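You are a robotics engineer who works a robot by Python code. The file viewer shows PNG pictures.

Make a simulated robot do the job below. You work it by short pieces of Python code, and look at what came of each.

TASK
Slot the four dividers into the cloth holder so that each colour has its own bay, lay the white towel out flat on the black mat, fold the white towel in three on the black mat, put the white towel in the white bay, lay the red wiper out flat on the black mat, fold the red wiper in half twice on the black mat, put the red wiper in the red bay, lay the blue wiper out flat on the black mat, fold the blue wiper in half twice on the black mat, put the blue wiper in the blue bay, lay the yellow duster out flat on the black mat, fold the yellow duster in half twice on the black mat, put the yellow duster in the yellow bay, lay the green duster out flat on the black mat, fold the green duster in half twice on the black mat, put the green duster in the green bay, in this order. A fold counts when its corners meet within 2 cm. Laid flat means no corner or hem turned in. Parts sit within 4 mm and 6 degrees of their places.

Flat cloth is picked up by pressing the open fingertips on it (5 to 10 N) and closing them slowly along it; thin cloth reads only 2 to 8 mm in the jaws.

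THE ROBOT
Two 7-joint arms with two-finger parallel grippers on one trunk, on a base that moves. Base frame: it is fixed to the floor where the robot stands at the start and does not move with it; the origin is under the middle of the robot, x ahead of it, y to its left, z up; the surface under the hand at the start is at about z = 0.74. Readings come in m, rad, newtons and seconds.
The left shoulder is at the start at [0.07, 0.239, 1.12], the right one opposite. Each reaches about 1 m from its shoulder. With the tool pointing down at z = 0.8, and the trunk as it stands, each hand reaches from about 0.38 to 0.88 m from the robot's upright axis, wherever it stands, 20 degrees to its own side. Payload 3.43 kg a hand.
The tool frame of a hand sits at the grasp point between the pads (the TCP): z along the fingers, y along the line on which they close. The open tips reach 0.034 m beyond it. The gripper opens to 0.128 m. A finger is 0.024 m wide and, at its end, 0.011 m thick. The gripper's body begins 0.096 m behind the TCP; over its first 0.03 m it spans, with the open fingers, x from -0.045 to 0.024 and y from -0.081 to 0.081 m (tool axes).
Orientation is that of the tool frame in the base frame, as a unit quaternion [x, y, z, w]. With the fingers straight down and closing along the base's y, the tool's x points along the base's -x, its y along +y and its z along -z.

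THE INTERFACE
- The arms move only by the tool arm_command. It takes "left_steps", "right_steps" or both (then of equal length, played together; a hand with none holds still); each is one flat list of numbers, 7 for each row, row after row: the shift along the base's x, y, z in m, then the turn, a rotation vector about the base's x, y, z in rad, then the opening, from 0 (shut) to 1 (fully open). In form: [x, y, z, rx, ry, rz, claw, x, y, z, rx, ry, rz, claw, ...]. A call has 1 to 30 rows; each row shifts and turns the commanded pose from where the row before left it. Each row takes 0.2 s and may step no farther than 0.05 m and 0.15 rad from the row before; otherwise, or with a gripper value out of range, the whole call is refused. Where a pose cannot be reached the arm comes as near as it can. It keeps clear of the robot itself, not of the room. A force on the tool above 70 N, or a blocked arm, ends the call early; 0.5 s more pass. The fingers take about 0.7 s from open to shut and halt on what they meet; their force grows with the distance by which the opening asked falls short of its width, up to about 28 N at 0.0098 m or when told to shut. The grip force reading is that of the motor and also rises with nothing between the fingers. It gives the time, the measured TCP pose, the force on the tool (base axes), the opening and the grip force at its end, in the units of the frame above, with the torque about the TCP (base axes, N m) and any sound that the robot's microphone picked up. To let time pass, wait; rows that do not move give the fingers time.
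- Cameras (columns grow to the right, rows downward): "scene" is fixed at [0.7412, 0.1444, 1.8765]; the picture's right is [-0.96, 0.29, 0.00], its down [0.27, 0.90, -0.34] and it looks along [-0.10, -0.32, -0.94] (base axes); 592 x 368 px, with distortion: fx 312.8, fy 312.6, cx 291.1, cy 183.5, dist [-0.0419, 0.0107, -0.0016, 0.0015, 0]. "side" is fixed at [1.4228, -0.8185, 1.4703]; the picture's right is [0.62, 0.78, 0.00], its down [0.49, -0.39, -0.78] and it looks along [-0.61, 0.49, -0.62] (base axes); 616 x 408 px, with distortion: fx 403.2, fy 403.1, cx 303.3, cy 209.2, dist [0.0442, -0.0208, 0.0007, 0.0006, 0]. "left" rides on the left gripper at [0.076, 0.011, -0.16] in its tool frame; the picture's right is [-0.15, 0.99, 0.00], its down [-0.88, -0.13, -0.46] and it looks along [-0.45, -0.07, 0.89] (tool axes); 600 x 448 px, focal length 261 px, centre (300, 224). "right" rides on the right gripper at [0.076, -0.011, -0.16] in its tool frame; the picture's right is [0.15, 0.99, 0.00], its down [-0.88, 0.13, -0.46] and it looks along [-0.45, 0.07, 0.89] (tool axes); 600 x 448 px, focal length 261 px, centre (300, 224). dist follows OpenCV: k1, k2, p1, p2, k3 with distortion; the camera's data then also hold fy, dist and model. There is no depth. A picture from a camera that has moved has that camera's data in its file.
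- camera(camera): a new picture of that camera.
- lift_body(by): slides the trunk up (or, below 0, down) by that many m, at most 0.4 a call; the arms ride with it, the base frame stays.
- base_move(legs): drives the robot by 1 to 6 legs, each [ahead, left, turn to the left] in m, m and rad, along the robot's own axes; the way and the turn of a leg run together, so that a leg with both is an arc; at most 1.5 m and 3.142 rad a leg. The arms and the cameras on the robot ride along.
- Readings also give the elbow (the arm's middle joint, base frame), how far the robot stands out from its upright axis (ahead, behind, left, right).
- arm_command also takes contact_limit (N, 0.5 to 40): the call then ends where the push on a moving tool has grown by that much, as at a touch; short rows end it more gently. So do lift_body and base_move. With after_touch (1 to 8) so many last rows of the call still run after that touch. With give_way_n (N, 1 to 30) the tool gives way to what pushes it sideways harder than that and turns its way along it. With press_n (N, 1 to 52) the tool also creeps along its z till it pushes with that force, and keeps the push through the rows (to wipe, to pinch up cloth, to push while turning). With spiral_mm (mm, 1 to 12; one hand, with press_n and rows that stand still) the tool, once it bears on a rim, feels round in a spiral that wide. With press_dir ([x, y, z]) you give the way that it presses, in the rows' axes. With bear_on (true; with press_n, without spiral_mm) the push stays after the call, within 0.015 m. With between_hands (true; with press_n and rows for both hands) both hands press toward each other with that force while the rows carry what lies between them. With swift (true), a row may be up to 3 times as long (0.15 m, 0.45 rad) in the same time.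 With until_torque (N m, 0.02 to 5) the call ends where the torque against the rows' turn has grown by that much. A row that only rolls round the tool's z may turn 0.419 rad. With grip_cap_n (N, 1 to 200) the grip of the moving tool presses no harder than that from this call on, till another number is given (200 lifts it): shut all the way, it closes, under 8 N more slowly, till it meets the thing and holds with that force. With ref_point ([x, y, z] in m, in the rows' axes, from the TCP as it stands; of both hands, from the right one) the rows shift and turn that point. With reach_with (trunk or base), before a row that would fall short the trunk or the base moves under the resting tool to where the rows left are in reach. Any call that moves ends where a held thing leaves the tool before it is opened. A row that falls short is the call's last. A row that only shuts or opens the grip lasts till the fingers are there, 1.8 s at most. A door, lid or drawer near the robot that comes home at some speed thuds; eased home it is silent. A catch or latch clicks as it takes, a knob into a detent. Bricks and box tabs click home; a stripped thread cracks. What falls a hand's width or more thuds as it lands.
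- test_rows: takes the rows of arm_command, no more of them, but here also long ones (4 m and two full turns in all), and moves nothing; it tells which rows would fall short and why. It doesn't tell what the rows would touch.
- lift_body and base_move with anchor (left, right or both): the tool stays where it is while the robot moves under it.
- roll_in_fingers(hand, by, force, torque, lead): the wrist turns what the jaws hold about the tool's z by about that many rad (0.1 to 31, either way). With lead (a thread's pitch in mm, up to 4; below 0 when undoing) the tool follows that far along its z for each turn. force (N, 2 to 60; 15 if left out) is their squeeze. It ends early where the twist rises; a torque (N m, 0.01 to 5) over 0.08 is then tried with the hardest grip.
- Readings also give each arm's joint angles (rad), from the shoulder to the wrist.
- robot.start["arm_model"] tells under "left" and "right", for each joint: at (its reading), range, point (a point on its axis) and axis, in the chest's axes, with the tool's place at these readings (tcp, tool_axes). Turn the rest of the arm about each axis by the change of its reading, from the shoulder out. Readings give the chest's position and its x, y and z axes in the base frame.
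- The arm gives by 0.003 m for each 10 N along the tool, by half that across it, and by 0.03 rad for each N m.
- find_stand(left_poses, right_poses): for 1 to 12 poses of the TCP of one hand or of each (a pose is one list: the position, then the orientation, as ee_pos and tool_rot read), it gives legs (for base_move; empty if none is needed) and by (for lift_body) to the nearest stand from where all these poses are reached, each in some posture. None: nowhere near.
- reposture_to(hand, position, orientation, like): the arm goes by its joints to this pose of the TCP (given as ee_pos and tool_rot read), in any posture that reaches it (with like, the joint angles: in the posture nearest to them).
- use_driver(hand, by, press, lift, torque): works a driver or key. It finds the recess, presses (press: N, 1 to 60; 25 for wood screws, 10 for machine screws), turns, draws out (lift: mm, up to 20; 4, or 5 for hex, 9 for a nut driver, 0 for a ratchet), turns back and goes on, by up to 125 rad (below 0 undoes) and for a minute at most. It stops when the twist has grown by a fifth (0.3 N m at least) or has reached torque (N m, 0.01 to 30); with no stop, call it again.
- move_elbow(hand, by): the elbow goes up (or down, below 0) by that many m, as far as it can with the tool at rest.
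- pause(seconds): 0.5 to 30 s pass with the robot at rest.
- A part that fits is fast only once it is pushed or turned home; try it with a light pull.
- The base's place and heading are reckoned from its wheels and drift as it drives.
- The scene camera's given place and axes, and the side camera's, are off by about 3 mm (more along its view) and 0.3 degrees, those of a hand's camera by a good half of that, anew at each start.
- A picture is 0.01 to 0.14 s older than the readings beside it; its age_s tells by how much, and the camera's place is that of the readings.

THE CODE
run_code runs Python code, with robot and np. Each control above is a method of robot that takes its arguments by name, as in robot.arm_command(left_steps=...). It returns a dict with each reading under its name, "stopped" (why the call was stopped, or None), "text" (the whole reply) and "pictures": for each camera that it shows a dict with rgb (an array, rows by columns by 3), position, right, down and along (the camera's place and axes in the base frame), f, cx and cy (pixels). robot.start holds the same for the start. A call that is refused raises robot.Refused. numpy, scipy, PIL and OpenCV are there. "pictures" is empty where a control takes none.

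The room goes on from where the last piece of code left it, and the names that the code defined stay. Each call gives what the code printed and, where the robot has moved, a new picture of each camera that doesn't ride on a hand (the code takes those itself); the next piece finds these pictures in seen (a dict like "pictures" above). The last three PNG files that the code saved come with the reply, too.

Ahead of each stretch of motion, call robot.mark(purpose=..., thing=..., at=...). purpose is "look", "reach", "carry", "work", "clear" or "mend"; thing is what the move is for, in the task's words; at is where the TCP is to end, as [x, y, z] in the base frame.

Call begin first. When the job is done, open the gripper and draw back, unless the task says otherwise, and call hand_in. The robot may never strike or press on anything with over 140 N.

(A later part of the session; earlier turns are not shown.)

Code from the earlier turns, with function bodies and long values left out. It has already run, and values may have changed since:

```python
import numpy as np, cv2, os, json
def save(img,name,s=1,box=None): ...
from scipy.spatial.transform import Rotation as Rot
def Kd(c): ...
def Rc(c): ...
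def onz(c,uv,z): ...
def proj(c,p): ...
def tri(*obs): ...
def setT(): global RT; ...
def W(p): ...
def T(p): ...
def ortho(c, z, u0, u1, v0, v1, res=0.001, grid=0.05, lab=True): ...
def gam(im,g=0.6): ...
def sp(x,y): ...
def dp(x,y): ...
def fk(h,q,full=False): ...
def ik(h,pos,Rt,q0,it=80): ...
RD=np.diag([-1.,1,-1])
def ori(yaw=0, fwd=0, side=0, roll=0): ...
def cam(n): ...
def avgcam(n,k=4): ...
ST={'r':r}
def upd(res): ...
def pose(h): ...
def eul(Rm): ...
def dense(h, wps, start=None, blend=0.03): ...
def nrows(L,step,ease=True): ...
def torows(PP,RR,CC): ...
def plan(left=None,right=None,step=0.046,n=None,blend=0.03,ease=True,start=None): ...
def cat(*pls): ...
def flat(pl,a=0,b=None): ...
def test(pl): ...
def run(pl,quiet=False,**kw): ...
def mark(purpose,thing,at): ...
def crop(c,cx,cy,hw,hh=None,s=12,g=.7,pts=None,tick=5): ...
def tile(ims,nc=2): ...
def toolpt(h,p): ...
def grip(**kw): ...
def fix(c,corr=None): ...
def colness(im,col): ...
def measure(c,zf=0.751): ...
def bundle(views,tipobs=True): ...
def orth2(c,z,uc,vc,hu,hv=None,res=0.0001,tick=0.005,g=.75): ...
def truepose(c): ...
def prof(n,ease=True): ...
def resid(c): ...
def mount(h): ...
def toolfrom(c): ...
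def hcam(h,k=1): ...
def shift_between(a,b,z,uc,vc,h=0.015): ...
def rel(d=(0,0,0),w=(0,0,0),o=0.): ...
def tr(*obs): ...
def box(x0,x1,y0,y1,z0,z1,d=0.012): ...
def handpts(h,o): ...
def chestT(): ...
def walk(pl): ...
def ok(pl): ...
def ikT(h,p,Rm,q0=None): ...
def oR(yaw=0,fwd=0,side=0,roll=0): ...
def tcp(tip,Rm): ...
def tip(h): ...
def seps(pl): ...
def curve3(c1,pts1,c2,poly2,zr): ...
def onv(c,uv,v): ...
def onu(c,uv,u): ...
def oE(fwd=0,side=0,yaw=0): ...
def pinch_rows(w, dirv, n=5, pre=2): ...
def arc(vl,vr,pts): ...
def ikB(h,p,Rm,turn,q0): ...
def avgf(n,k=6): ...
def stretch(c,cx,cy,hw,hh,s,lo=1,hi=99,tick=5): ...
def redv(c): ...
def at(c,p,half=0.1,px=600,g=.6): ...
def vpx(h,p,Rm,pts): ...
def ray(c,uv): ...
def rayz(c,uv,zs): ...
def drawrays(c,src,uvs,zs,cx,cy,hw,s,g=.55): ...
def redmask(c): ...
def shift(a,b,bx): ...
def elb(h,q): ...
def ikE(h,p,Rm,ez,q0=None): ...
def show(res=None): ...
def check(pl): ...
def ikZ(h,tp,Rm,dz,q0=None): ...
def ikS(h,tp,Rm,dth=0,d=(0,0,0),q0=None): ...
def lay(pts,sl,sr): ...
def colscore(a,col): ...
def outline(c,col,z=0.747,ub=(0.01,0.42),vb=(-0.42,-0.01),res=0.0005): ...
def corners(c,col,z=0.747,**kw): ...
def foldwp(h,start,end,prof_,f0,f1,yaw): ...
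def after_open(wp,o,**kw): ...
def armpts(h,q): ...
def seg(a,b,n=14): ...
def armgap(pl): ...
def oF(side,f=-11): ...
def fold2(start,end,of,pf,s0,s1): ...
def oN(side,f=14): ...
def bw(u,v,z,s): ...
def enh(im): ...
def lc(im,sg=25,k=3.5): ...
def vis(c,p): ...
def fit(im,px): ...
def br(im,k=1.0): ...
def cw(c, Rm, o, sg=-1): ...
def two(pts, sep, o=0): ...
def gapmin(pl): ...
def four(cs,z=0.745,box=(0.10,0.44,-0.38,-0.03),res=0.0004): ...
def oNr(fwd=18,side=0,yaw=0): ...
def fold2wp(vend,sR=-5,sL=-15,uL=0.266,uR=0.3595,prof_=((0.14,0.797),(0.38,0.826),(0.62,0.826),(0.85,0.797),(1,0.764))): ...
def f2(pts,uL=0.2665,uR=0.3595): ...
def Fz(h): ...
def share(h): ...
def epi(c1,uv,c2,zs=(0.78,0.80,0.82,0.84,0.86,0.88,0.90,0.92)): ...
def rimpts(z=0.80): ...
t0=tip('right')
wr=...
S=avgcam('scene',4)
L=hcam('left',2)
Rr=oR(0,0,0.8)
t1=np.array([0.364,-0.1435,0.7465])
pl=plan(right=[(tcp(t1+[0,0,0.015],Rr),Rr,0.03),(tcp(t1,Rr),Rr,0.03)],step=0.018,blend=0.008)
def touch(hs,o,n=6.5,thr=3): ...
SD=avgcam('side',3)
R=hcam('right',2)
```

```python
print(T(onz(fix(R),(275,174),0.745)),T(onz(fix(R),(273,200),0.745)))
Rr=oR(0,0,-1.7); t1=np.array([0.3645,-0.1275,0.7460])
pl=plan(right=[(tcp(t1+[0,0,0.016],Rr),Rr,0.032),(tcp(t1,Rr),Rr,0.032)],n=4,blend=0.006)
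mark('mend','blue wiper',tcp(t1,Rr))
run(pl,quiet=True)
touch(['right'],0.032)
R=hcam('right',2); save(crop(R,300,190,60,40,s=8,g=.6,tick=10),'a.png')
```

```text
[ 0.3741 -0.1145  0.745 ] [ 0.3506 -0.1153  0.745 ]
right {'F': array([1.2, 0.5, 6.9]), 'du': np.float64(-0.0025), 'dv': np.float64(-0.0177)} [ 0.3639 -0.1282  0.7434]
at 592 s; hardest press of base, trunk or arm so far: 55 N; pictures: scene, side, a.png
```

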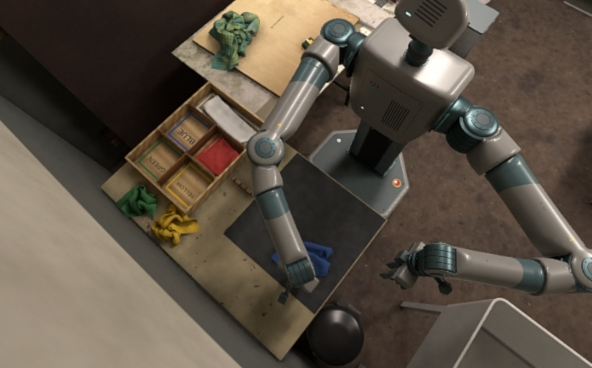

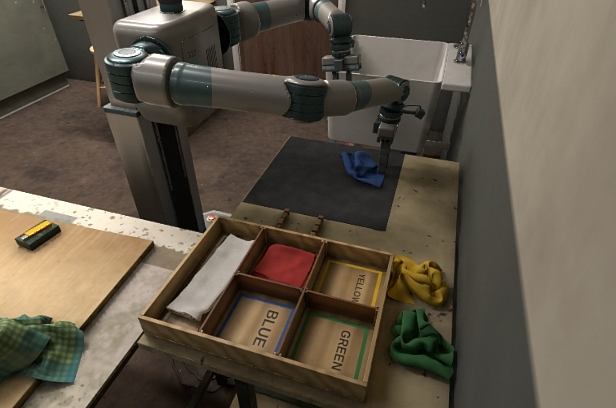

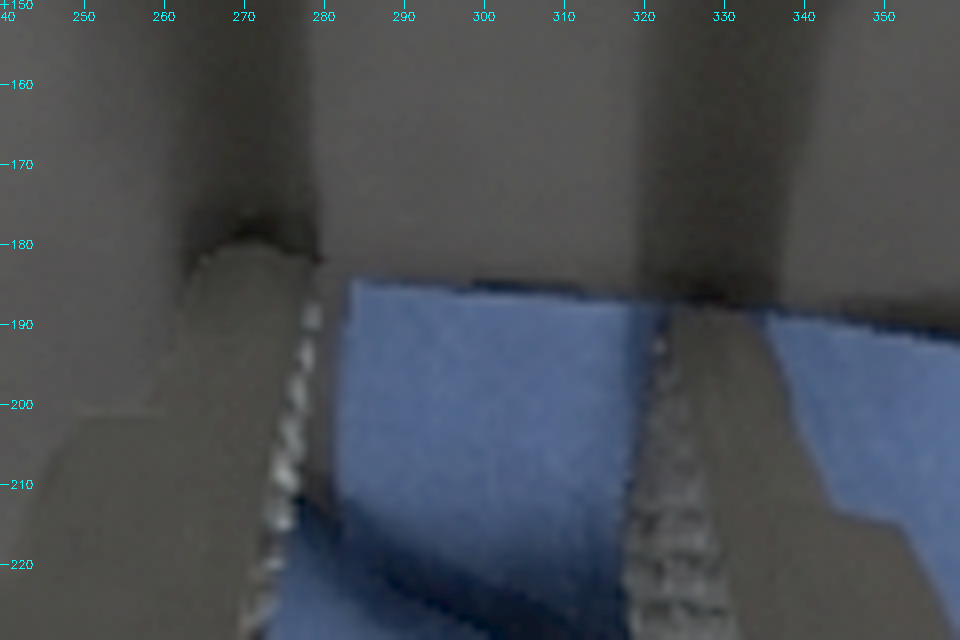

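```python
def balance(h,o,ax,target=0.0,n=7,tol=0.005,gain=130,it=3):
    # ax 'v': jaws close along v; 'u': along u. target: offset of the load's centre from the middle
    for i in range(it):
        s=share(h); e_=float(s['d'+ax])-target
        if abs(e_)<tol: break
        a=float(np.clip(gain*e_*(0.0215/(o/2+0.0055))**2,-2,2))
        w=np.array([a,0,0]) if ax=='v' else np.array([0,-a,0])
        d=np.cross(np.radians(w),-0.034*pose(h)[1][:,2])
        run({h:[rel(d,w,o=o),rel(o=o),rel(o=o)]},quiet=True,press_n=n,press_dir=[0,0,-1])
        print('  tilt',round(a,2),share(h),Rot.from_matrix(pose(h)[1]@RD.T).as_euler('ZYX',degrees=True).round(2))
balance('right',0.032,'v',-0.002,gain=100)
```

```text
tilt -1.57 {'F': array([-0.4,  0.4,  7.4]), 'du': np.float64(0.0117), 'dv': np.float64(0.0227)} [179.84  -0.05   2.97]
  tilt 2.0 {'F': array([0.2, 1.3, 7.4]), 'du': np.float64(-0.0087), 'dv': np.float64(-0.0178)} [179.84  -0.36   1.21]
  tilt -1.58 {'F': array([0.7, 0.4, 5.9]), 'du': np.float64(0.0124), 'dv': np.float64(0.015)} [179.73  -0.28   2.55]
at 595 s; hardest press of base, trunk or arm so far: 55 N; pictures: scene, side
```

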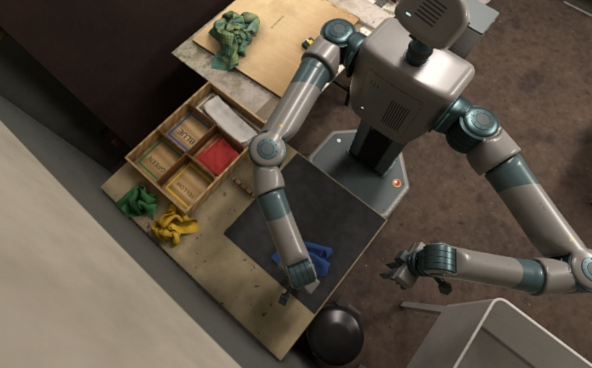

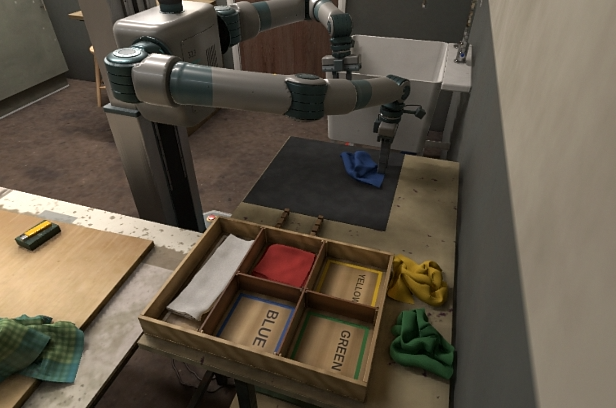

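```python
run({'right':[rel((0,-0.0003,0),(0.55,0,0),o=0.032)]+pinch_rows(0.032,(0,1,0),n=6,pre=0)},quiet=True,press_n=7,press_dir=[0,0,-1])
print(ST['r']['right_opening'])
R1=hcam('right',2)
if ST['r']['right_opening']>0.0008:
    run({'right':[rel((0,0,0.003)),rel((0,-0.001,0.005)),rel((0,-0.003,0.008)),rel((0,-0.004,0.008))]})
SD=avgcam('side',3); R=hcam('right',2)
save(np.vstack([crop(R1,300,190,100,40,s=6,g=.6,tick=10),crop(R,300,190,100,50,s=6,g=.6,tick=10)]),'a.png')
save(at(SD,(0.34,-0.15,0.76),0.1,900),'c.png')
```

```text
0.0053
t 602.7 stopped None
left [0.1695 0.0887 0.8786] ZYX [-91.12  -7.69   8.44] F [-0.3 -0.9 -0.5] M [-0.02 -0.01  0.02] open 0.0298 gf 0.0 q [ 1.58  1.23 -1.56  2.28  1.52 -1.39 -0.52]
right [ 0.3644 -0.1215  0.7981] ZYX [179.73  -0.32   2.3 ] F [ 0.7  0.1 -0.5] M [ 0.03  0.03 -0.02] open 0.0014 gf 28.1 q [ 1.55 -0.12 -1.75  0.99 -1.51  1.44  1.1 ]
  >> right joints allow a turn about the tool's z of: [1.92, -4.014]
  >> hardest press of base, trunk or arm so far: 55 N
  >> stops so far: 1
elbows [-0.065  0.398  1.109] [ 0.178 -0.395  1.089]
at 603 s; hardest press of base, trunk or arm so far: 55 N; pictures: scene, side, a.png, c.png
```

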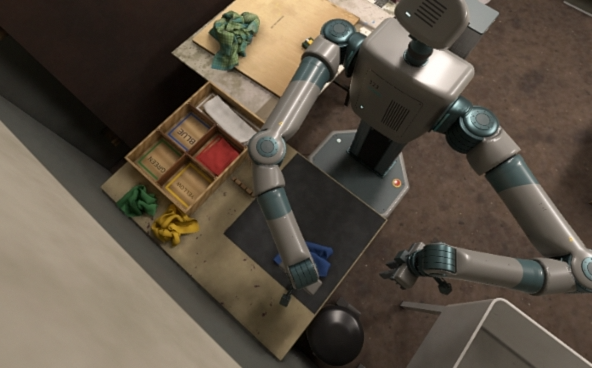

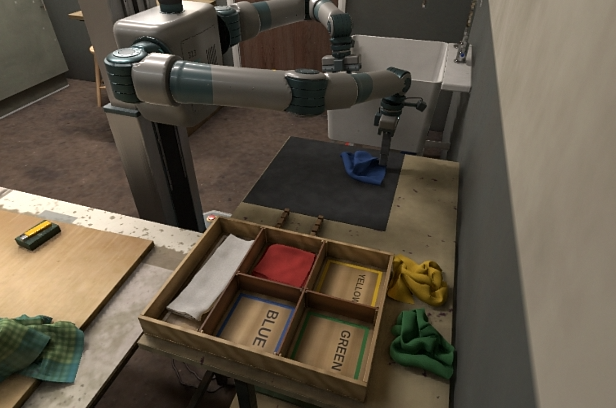

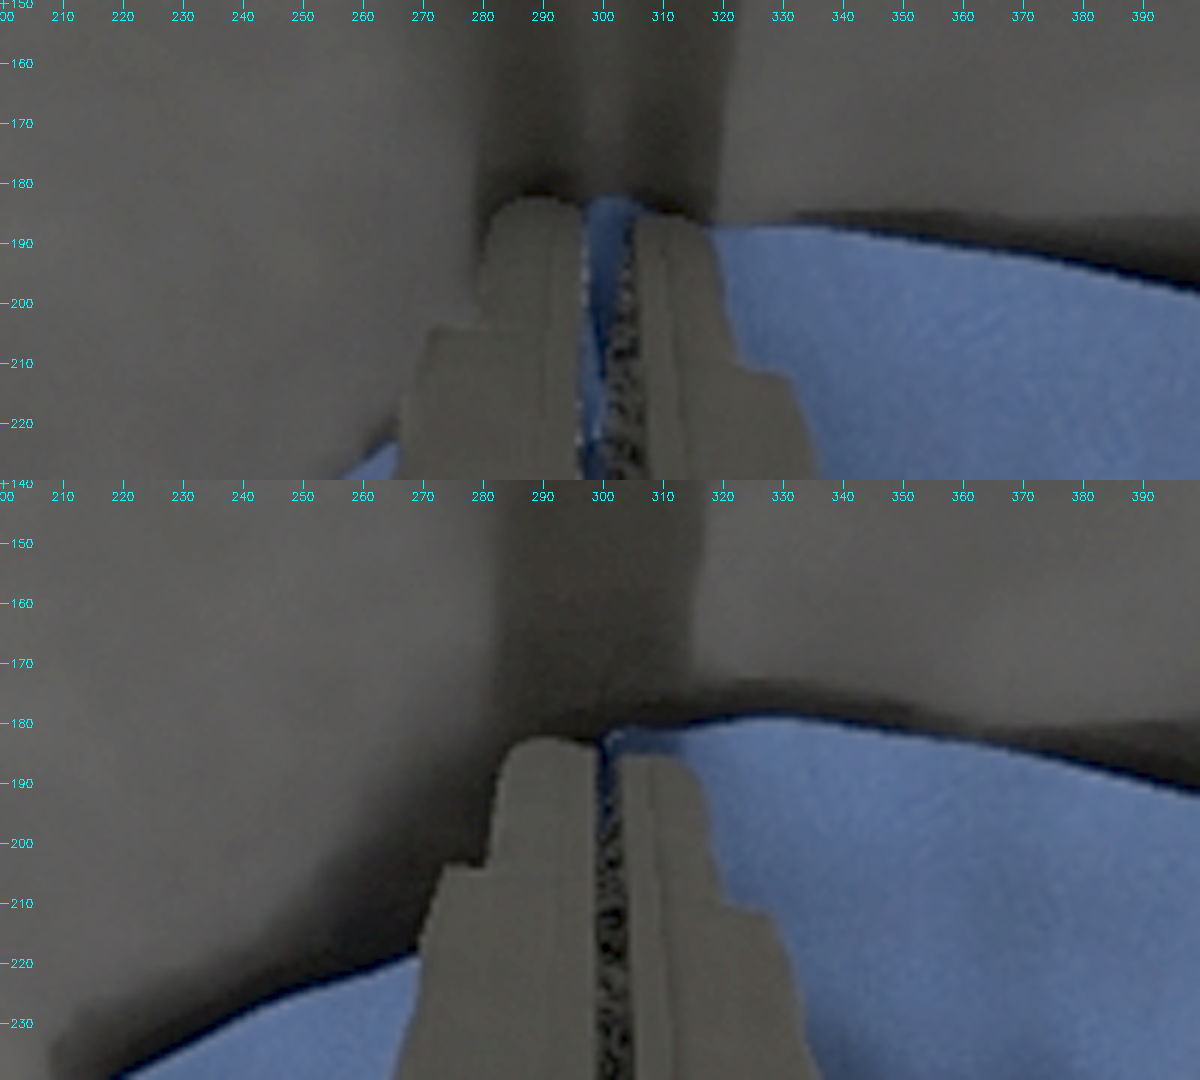

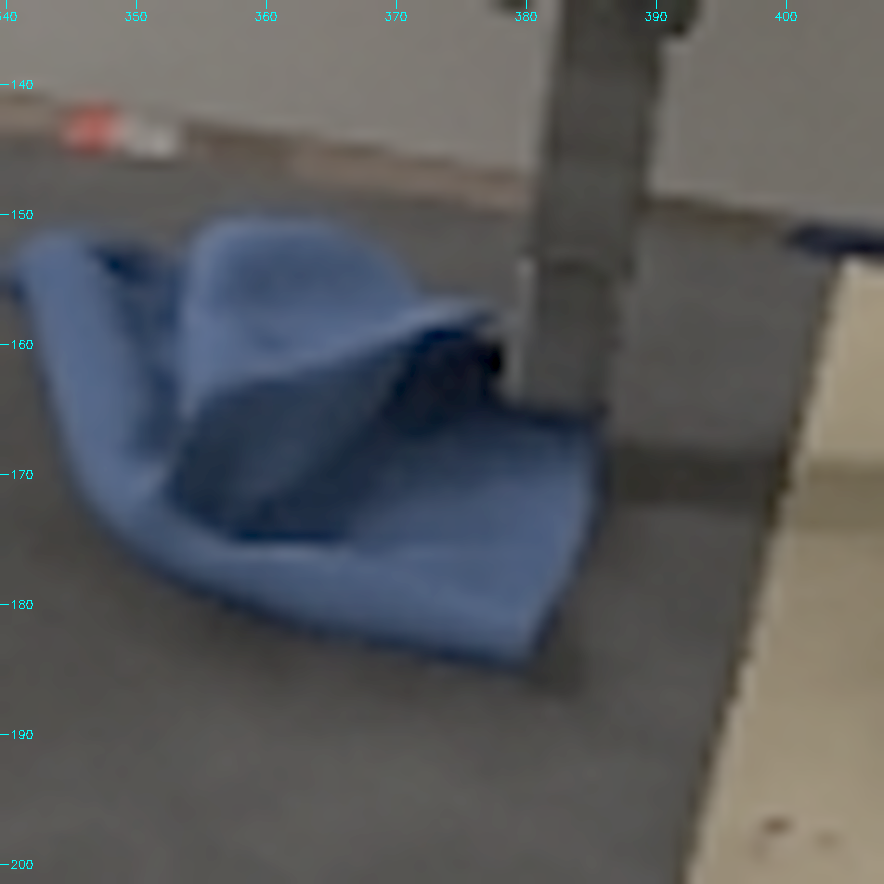

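```python
wr=[bw(0.366,-0.155,0.805,0),bw(0.368,-0.22,0.832,5),bw(0.370,-0.28,0.805,12),bw(0.372,-0.325,0.766,15)]
pl=plan(right=wr,step=0.03,blend=0.02); print(len(pl['right']),ok(pl))
mark('mend','blue wiper',wr[-1][0])
run(pl)
SD=avgcam('side',4); R=hcam('right',3); S=avgcam('scene',4); L=hcam('left',2)
save(gam(R['rgb'],.7),'a.png',2)
save(at(SD,(0.31,-0.2,0.76),0.16,900),'c.png')
save(four([S,SD,L,R],z=0.747,box=(0.16,0.42,-0.38,-0.02),res=0.0005),'b.png')
```

```text
hands apart (0.125, 0) max u {'left': 0.238, 'right': 0.472} body z {'left': 0.957, 'right': 0.87} finger z {'left': 0.839, 'right': 0.762}
 | right elbow z>=1.07 margin (0.28, 2) q [ 1.48  0.49 -1.64  1.43 -1.47  1.24  0.9 ]
rows 11 | every row is in reach
11 True
t 605.4 stopped None
left [0.1695 0.0887 0.8784] ZYX [-91.12  -7.69   8.44] F [ 0.3  0.4 -0.6] M [0.02 0.03 0.  ] open 0.0298 gf 0.0 q [ 1.58  1.23 -1.56  2.28  1.52 -1.39 -0.52]
right [ 0.3714 -0.3332  0.8014] ZYX [-179.77    0.2   -14.95] F [ 0.1 -0.3  0.7] M [-0.02  0.05 -0.03] open 0.0014 gf 28.3 q [ 1.48  0.49 -1.63  1.45 -1.48  1.25  0.92]
  >> right joints allow a turn about the tool's z of: [2.094, -3.84]
  >> hardest press of base, trunk or arm so far: 55 N
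  >> stops so far: 1
elbows [-0.062  0.398  1.105] [ 0.148 -0.647  1.068]
at 606 s; hardest press of base, trunk or arm so far: 55 N; pictures: scene, side, a.png, c.png, b.png
```

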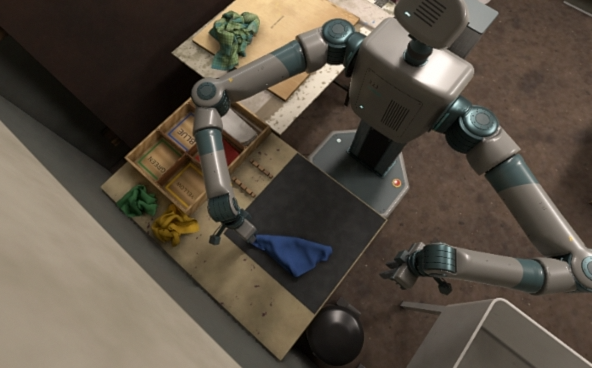

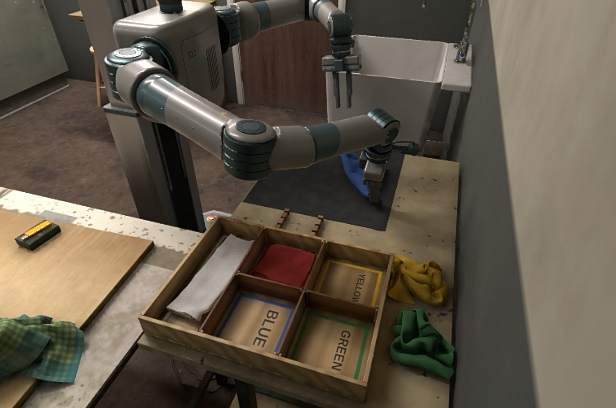

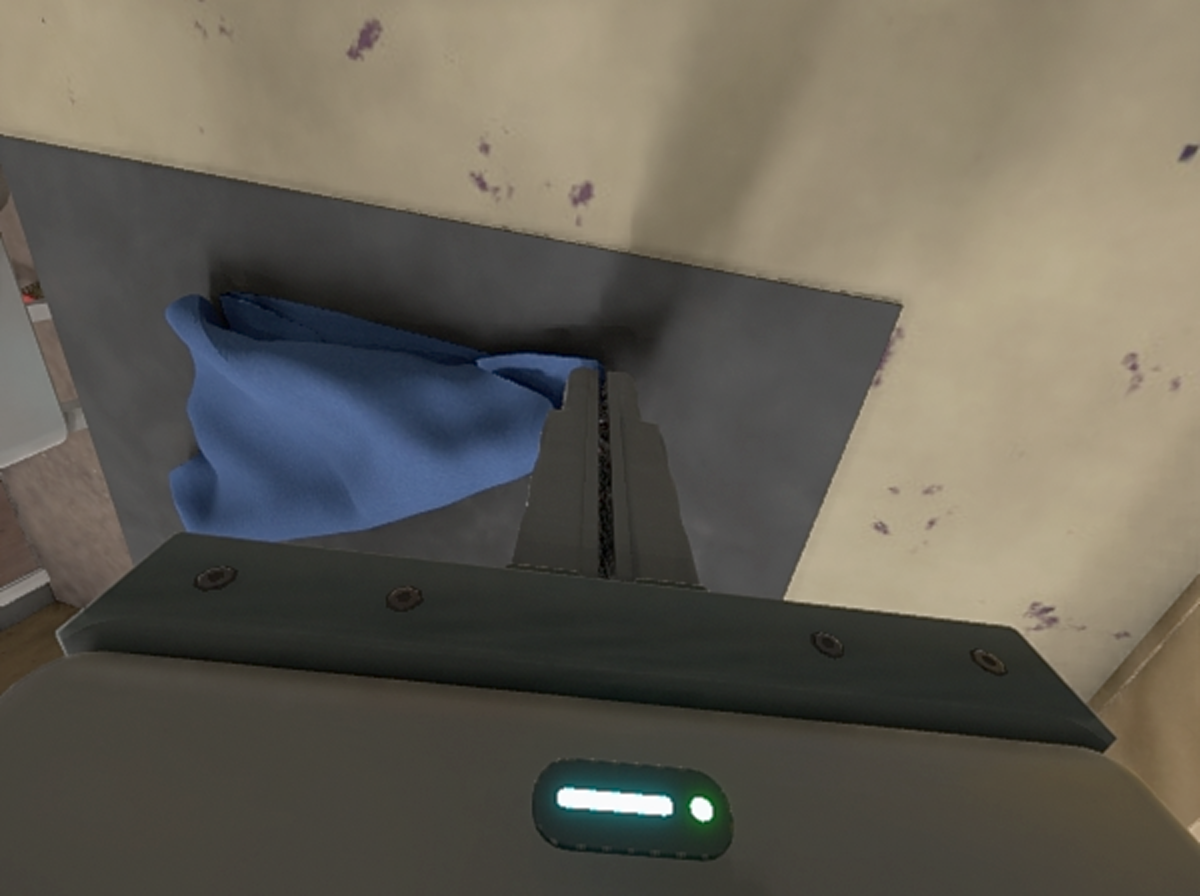

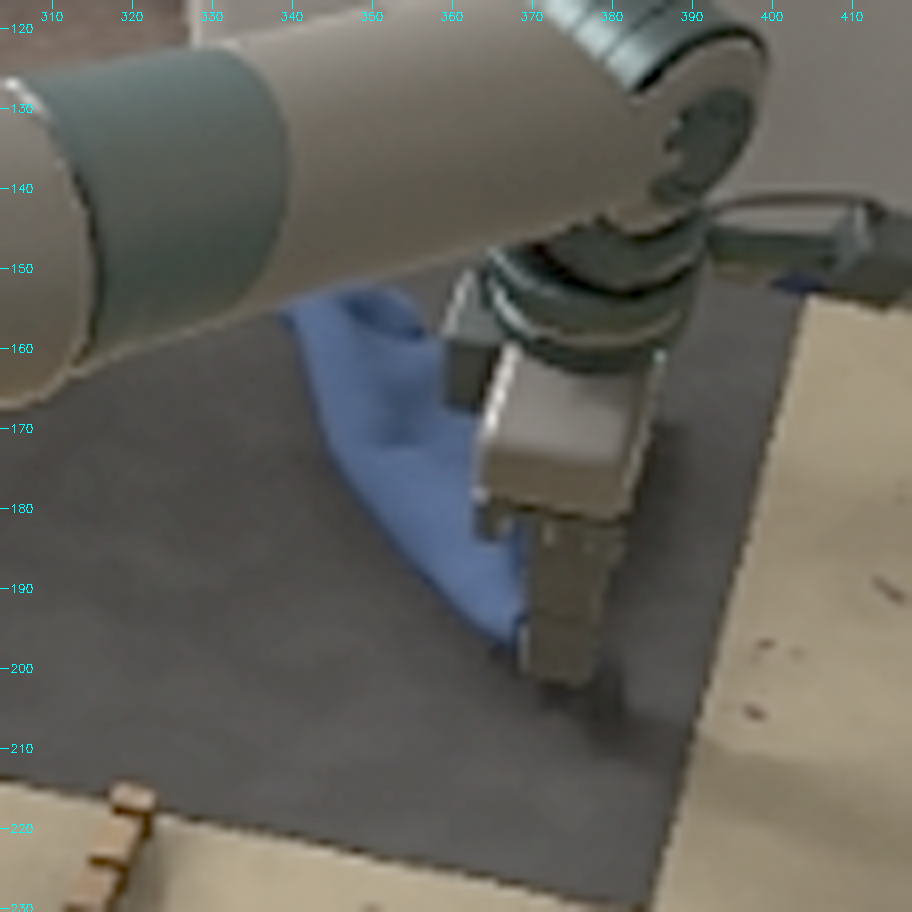

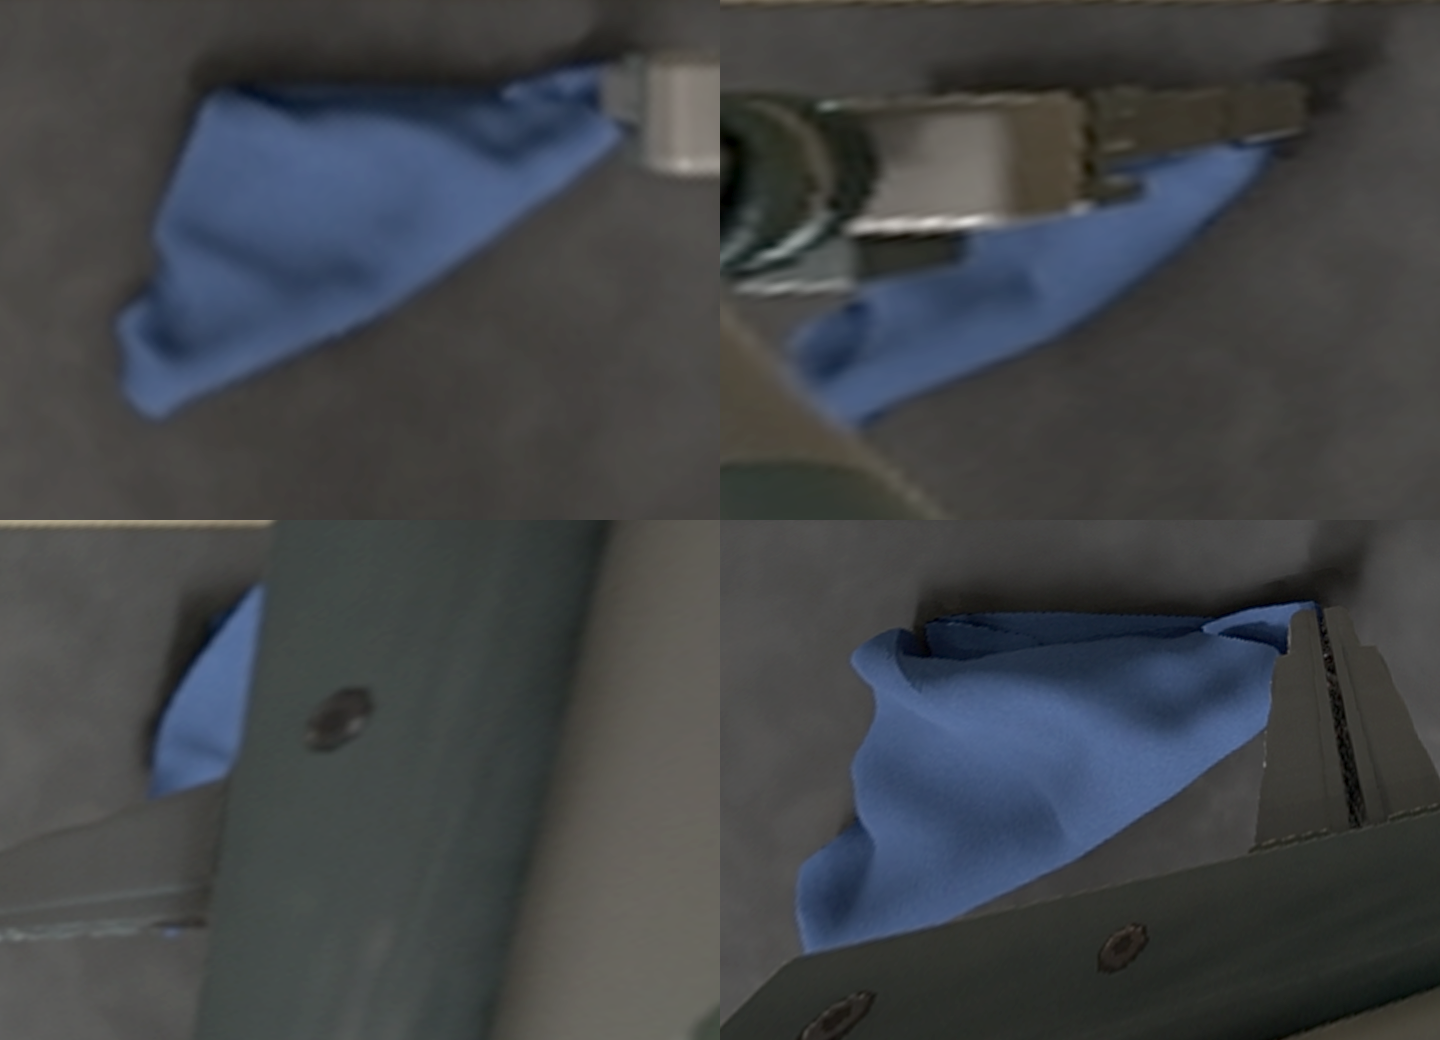

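```python
R=hcam('right',8); S=avgcam('scene',8); L=hcam('left',6)
save(lc(crop(R,160,175,90,45,s=8,g=.55,tick=10),60,1.8),'a.png')
save(lc(at(S,(0.32,-0.15,0.76),0.1,900),60,2),'b.png')
save(lc(at(L,(0.32,-0.1,0.76),0.1,900),60,2),'c.png')
```

```text
at 606 s; hardest press of base, trunk or arm so far: 55 N; pictures: a.png, b.png, c.png
```

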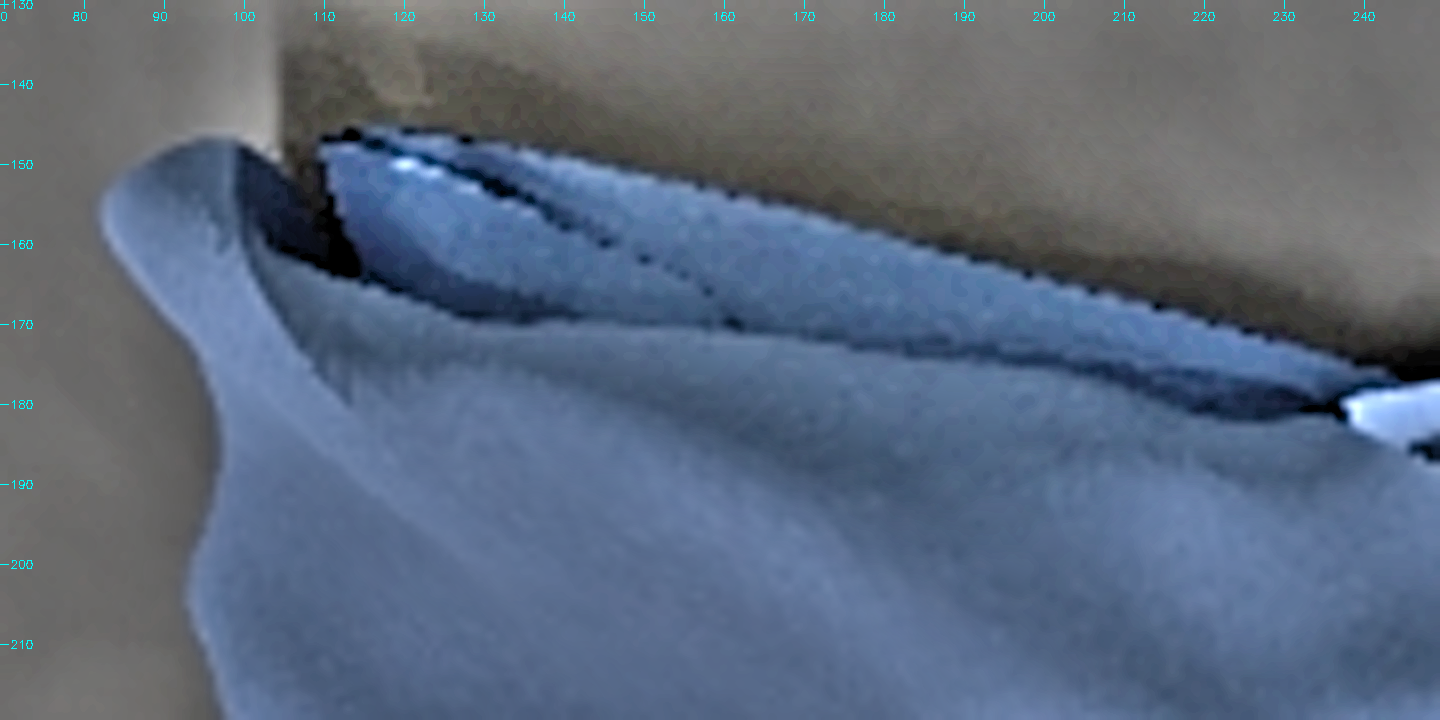

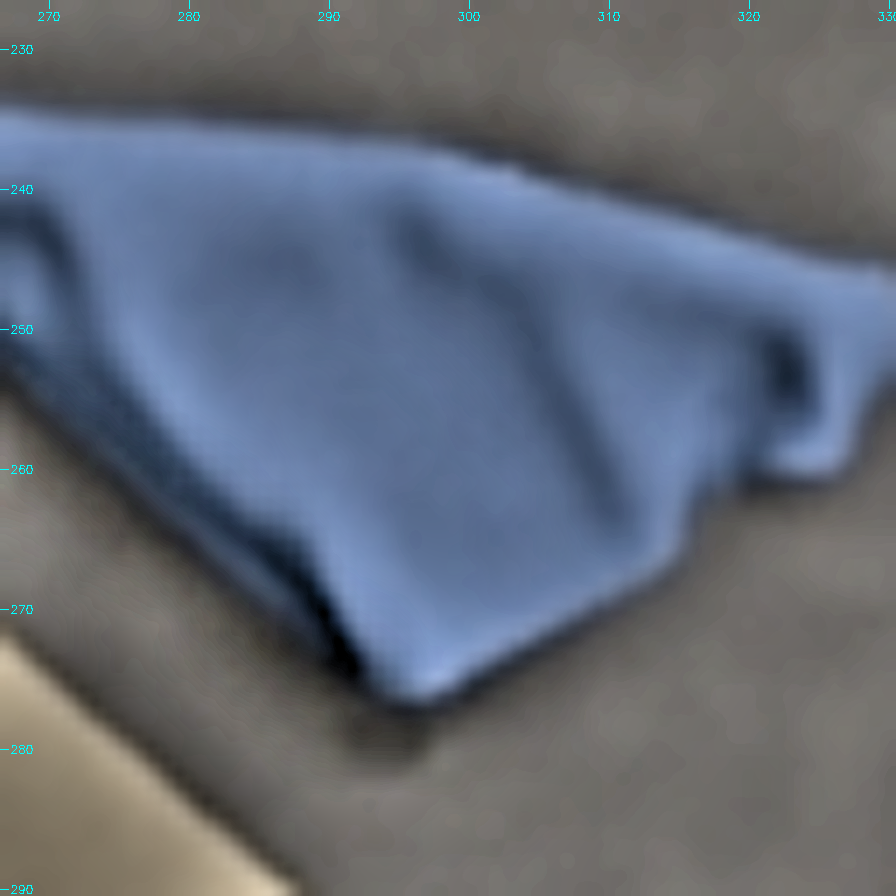

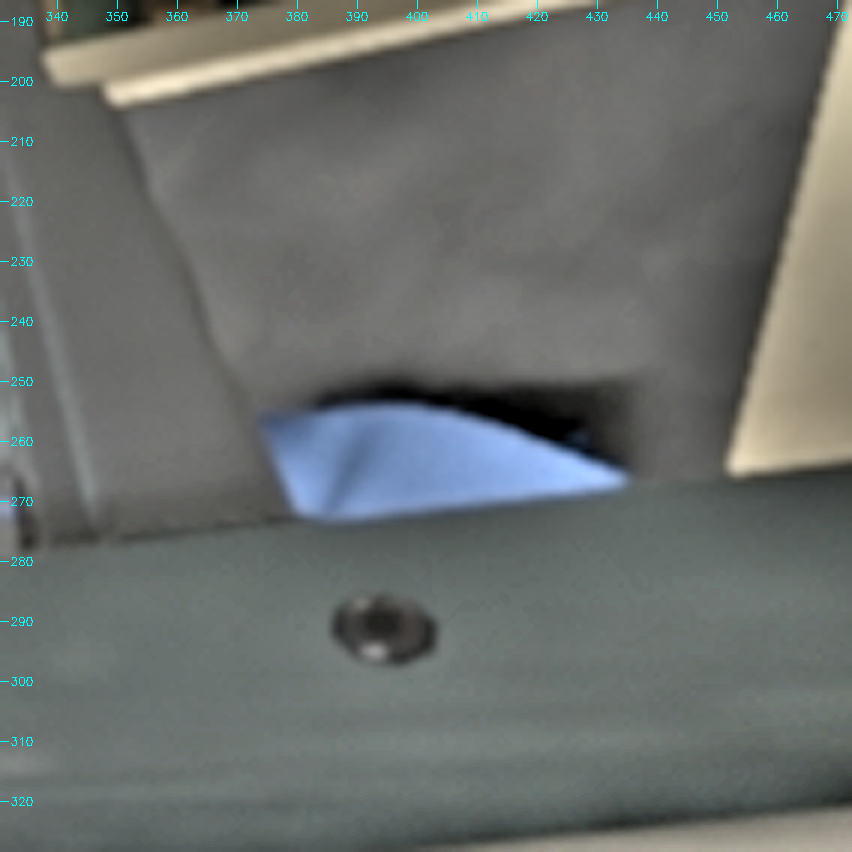

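```python
def oQ(fwd=0,side=0,yaw=0): return ori(yaw,fwd,side,-270)
Rq=oQ(20,0)
wr=[(tcp((0.365,-0.30,0.85),ori(0,5,8,-195)),ori(0,5,8,-195),0),(tcp((0.36,-0.27,0.98),ori(0,14,2,-240)),ori(0,14,2,-240),0),(tcp((0.36,-0.27,1.095),Rq),Rq,0)]
Rl=oE(10,-50)
wl=[(tcp((0.31,-0.09,0.89),Rl),Rl,0.06)]
pl=plan(left=wl,right=wr,step=0.04,blend=0.04); print(len(pl['right']),ok(pl),armgap(pl).min(),gapmin(pl))
for s in (-50,-65): print(ikS('left',(0.36,-0.23,0.86),oE(10,s)))
print(ikS('right',(0.15,-0.32,0.756),oQ(15,0)),ikS('right',(0.395,-0.32,1.035),oQ(20,0)))
```

```text
hands apart (0.232, 10) max u {'left': 0.381, 'right': 0.471} body z {'left': 0.929, 'right': 0.873} finger z {'left': 0.839, 'right': 0.765}
 | left elbow z>=1.05 margin (0.24, 4) q [ 1.35  0.97 -1.38  1.8   2.04 -0.91 -1.03] | right elbow z>=1.07 margin (0.22, 7) q [ 2.03  0.31 -1.59  1.53 -1.46  1.58  2.79]
rows 16 | every row is in reach
16 True 0.374 0.23171110957398922
(array([ 1.33,  0.65, -1.4 ,  1.64,  1.85, -0.83, -0.85]), 0.0, array([0.12, 0.24, 1.02]))
(array([ 1.17,  0.67, -1.29,  1.56,  2.16, -0.77, -1.23]), 0.0, array([0.09, 0.25, 0.97]))
(array([ 0.86,  0.48, -1.08,  2.33, -2.26,  1.99,  2.98]), 0.0271, array([ 0.07, -0.64,  0.86])) (array([ 1.93,  0.41, -1.62,  1.56, -1.56,  1.53,  2.72]), 0.0, array([ 0.14, -0.61,  1.24]))
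at 606 s; hardest press of base, trunk or arm so far: 55 N; pictures: scene, side
```

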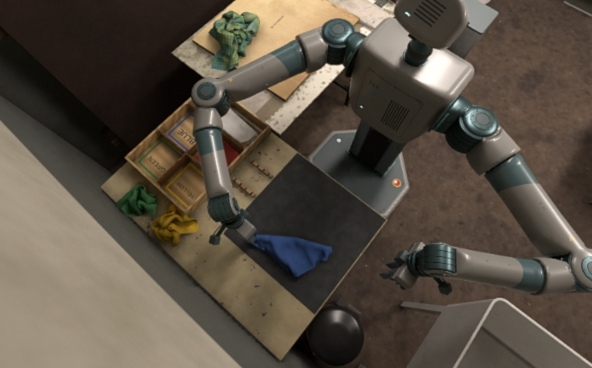

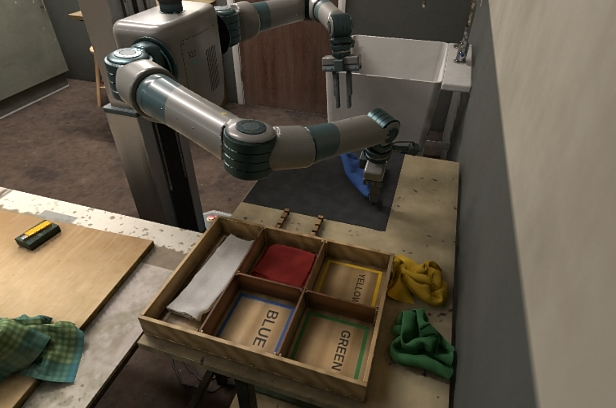

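```python
for rl in (-255,-245,-240):
    print(rl,ikS('right',(0.15,-0.32,0.756),ori(0,15,0,rl)),ikS('right',(0.262,-0.32,0.853),ori(0,19,0,rl)))
```

```text
-255 (array([ 1.08,  0.48, -1.32,  2.35, -2.15,  1.91,  2.98]), 0.0, array([ 0.11, -0.64,  0.93])) (array([ 1.66,  0.51, -1.67,  2.11, -1.86,  1.49,  2.92]), 0.0, array([ 0.15, -0.66,  1.14]))
-245 (array([ 1.4 ,  0.5 , -1.68,  2.35, -2.06,  1.61,  2.98]), 0.0, array([ 0.14, -0.65,  1.03])) (array([ 1.67,  0.51, -1.68,  2.11, -1.86,  1.48,  2.75]), 0.0, array([ 0.15, -0.66,  1.14]))
-240 (array([ 1.46,  0.5 , -1.75,  2.35, -2.05,  1.55,  2.93]), 0.0, array([ 0.15, -0.65,  1.06])) (array([ 1.67,  0.51, -1.68,  2.11, -1.86,  1.48,  2.66]), 0.0, array([ 0.15, -0.66,  1.14]))
at 606 s; hardest press of base, trunk or arm so far: 55 N; pictures: none, as the robot has not moved
```

```python
Rq=ori(0,20,0,-255)
wr=[(tcp((0.365,-0.30,0.85),ori(0,5,8,-192)),ori(0,5,8,-192),0),(tcp((0.36,-0.27,0.98),ori(0,14,2,-230)),ori(0,14,2,-230),0),(tcp((0.36,-0.27,1.10),Rq),Rq,0)]
Rl=oE(10,-50)
wl=[(tcp((0.22,0.03,0.885),oE(9,-25)),oE(9,-25),0.04),(tcp((0.31,-0.10,0.89),Rl),Rl,0.06)]
pl=plan(left=wl,right=wr,step=0.036,blend=0.04); print(len(pl['right']),ok(pl),armgap(pl).min(),gapmin(pl))
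mark('mend','blue wiper',wr[-1][0])
run(pl)
SD=avgcam('side',4); R=hcam('right',3); S=avgcam('scene',4); L=hcam('left',3)
save(np.hstack([gam(R['rgb'],.7),gam(L['rgb'],.7)]),'a.png',1.5)
save(at(SD,(0.36,-0.27,0.92),0.2,900),'c.png')
save(at(S,(0.36,-0.27,0.92),0.15,900),'b.png')
```

```text
hands apart (0.223, 10) max u {'left': 0.381, 'right': 0.471} body z {'left': 0.929, 'right': 0.873} finger z {'left': 0.839, 'right': 0.765}
 | left elbow z>=1.05 margin (0.24, 4) q [ 1.36  0.96 -1.39  1.81  2.03 -0.9  -1.  ] | right elbow z>=1.07 margin (0.41, 6) q [ 2.04  0.31 -1.58  1.53 -1.46  1.59  2.52]
rows 15 | every row is in reach
15 True 0.373 0.22259259505190374
t 609.3 stopped None
left [ 0.3082 -0.0737  0.9128] ZYX [-102.14  -49.27   15.49] F [-0.2 -0.1 -0.5] M [0.01 0.   0.03] open 0.0604 gf 0.0 q [ 1.33  0.96 -1.35  1.81  2.02 -0.91 -1.01]
right [ 0.3476 -0.2703  1.1284] ZYX [104.11   5.11 -19.4 ] F [ 0.3  0.6 -0.2] M [0.02 0.02 0.03] open 0.0014 gf 28.6 q [ 2.03  0.32 -1.58  1.55 -1.47  1.6   2.54]
  >> left joints allow a turn about the tool's z of: [2.094, -4.538]
  >> right joints allow a turn about the tool's z of: [0.524, -5.411]
  >> hardest press of base, trunk or arm so far: 55 N
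  >> stops so far: 1
elbows [0.03  0.338 1.048] [ 0.135 -0.577  1.295]
at 611 s; hardest press of base, trunk or arm so far: 55 N; pictures: scene, side, a.png, c.png, b.png
```

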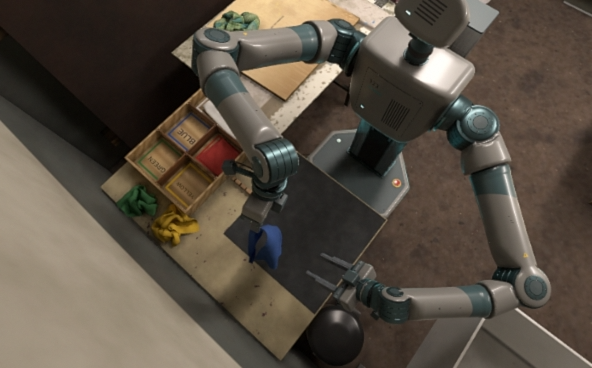

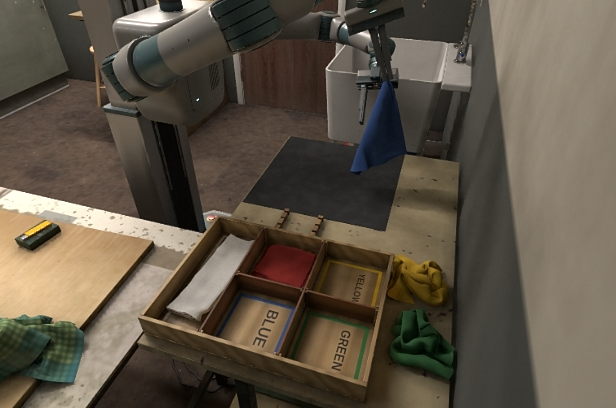

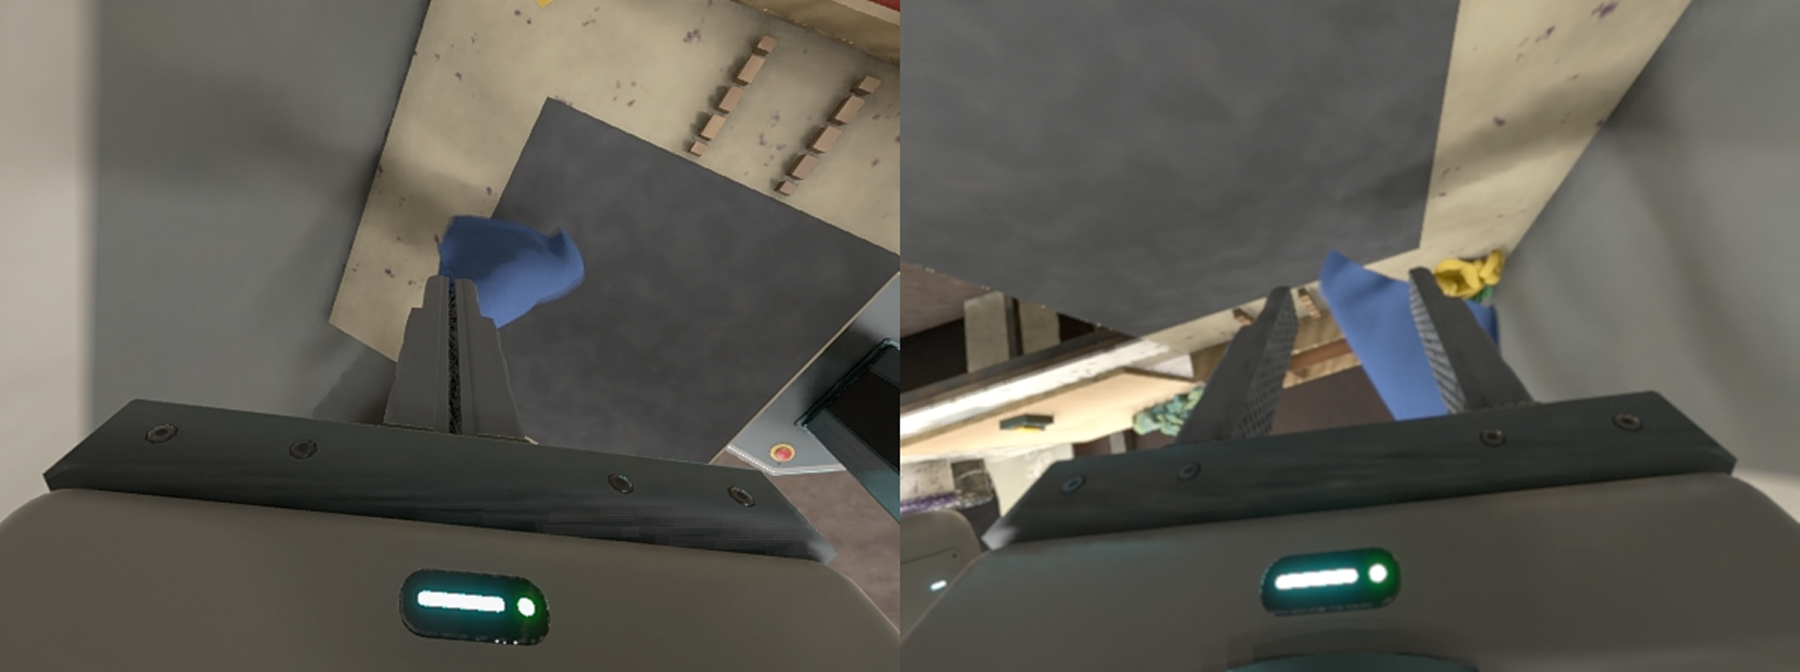

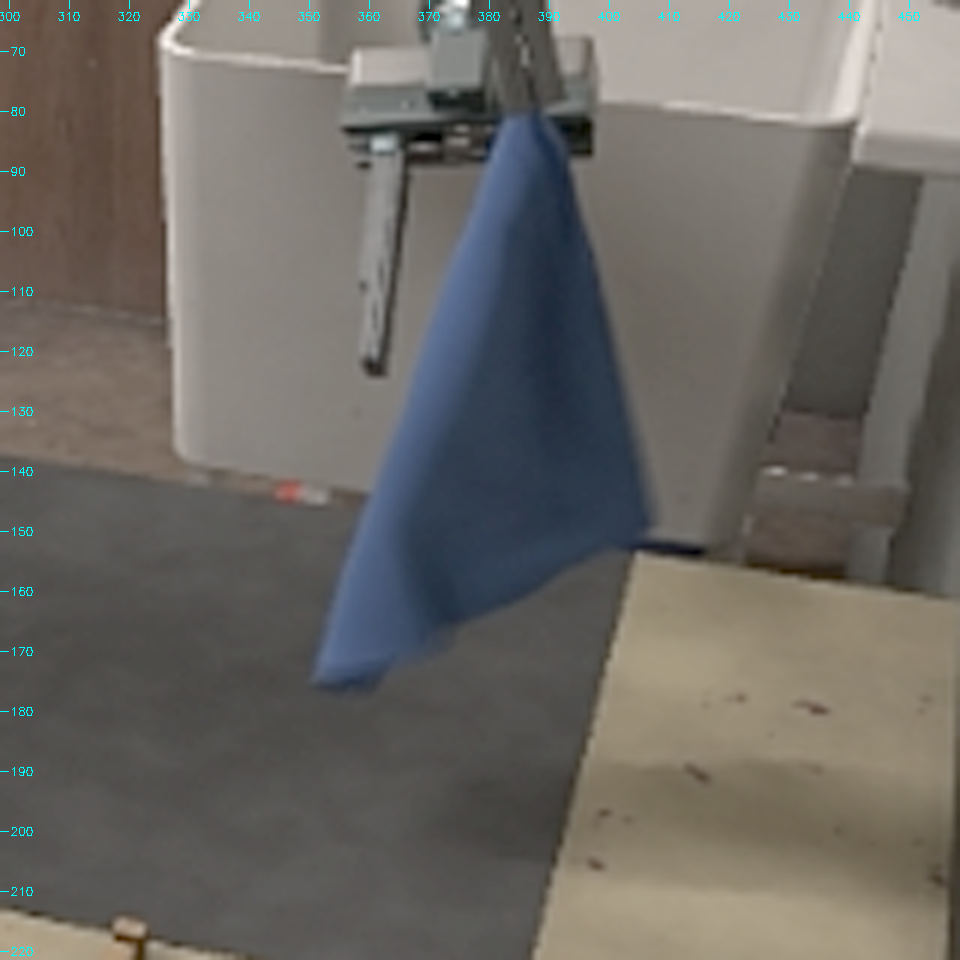

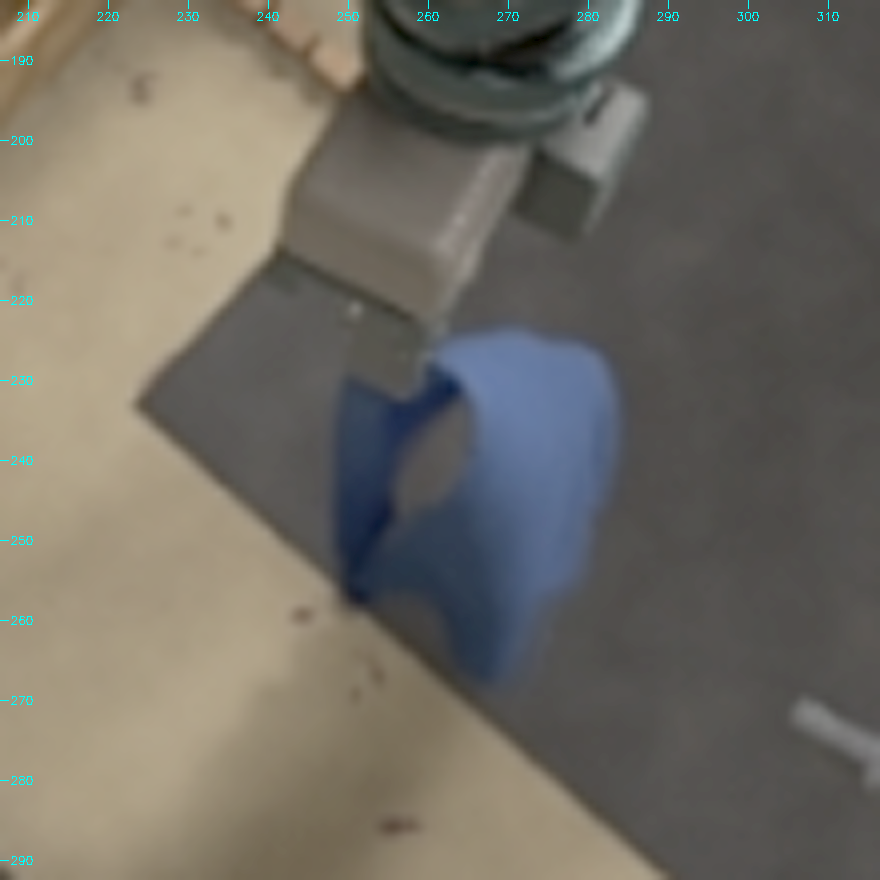

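```python
upd(robot.pause(seconds=1.0))
SD=avgcam('side',3); R=hcam('right',2); S=avgcam('scene',3); L=hcam('left',2)
save(np.hstack([crop(R,335,190,60,s=7,g=.6,tick=10),crop(L,340,215,70,60,s=7,g=.6,tick=10)]),'a.png')
save(lc(crop(SD,380,130,45,60,s=8,g=.6,tick=10),60,1.5),'c.png')
save(lc(crop(S,266,245,30,30,s=15,g=.6),60,1.5),'b.png')
```

```text
at 615 s; hardest press of base, trunk or arm so far: 55 N; pictures: scene, side, a.png, c.png, b.png
```

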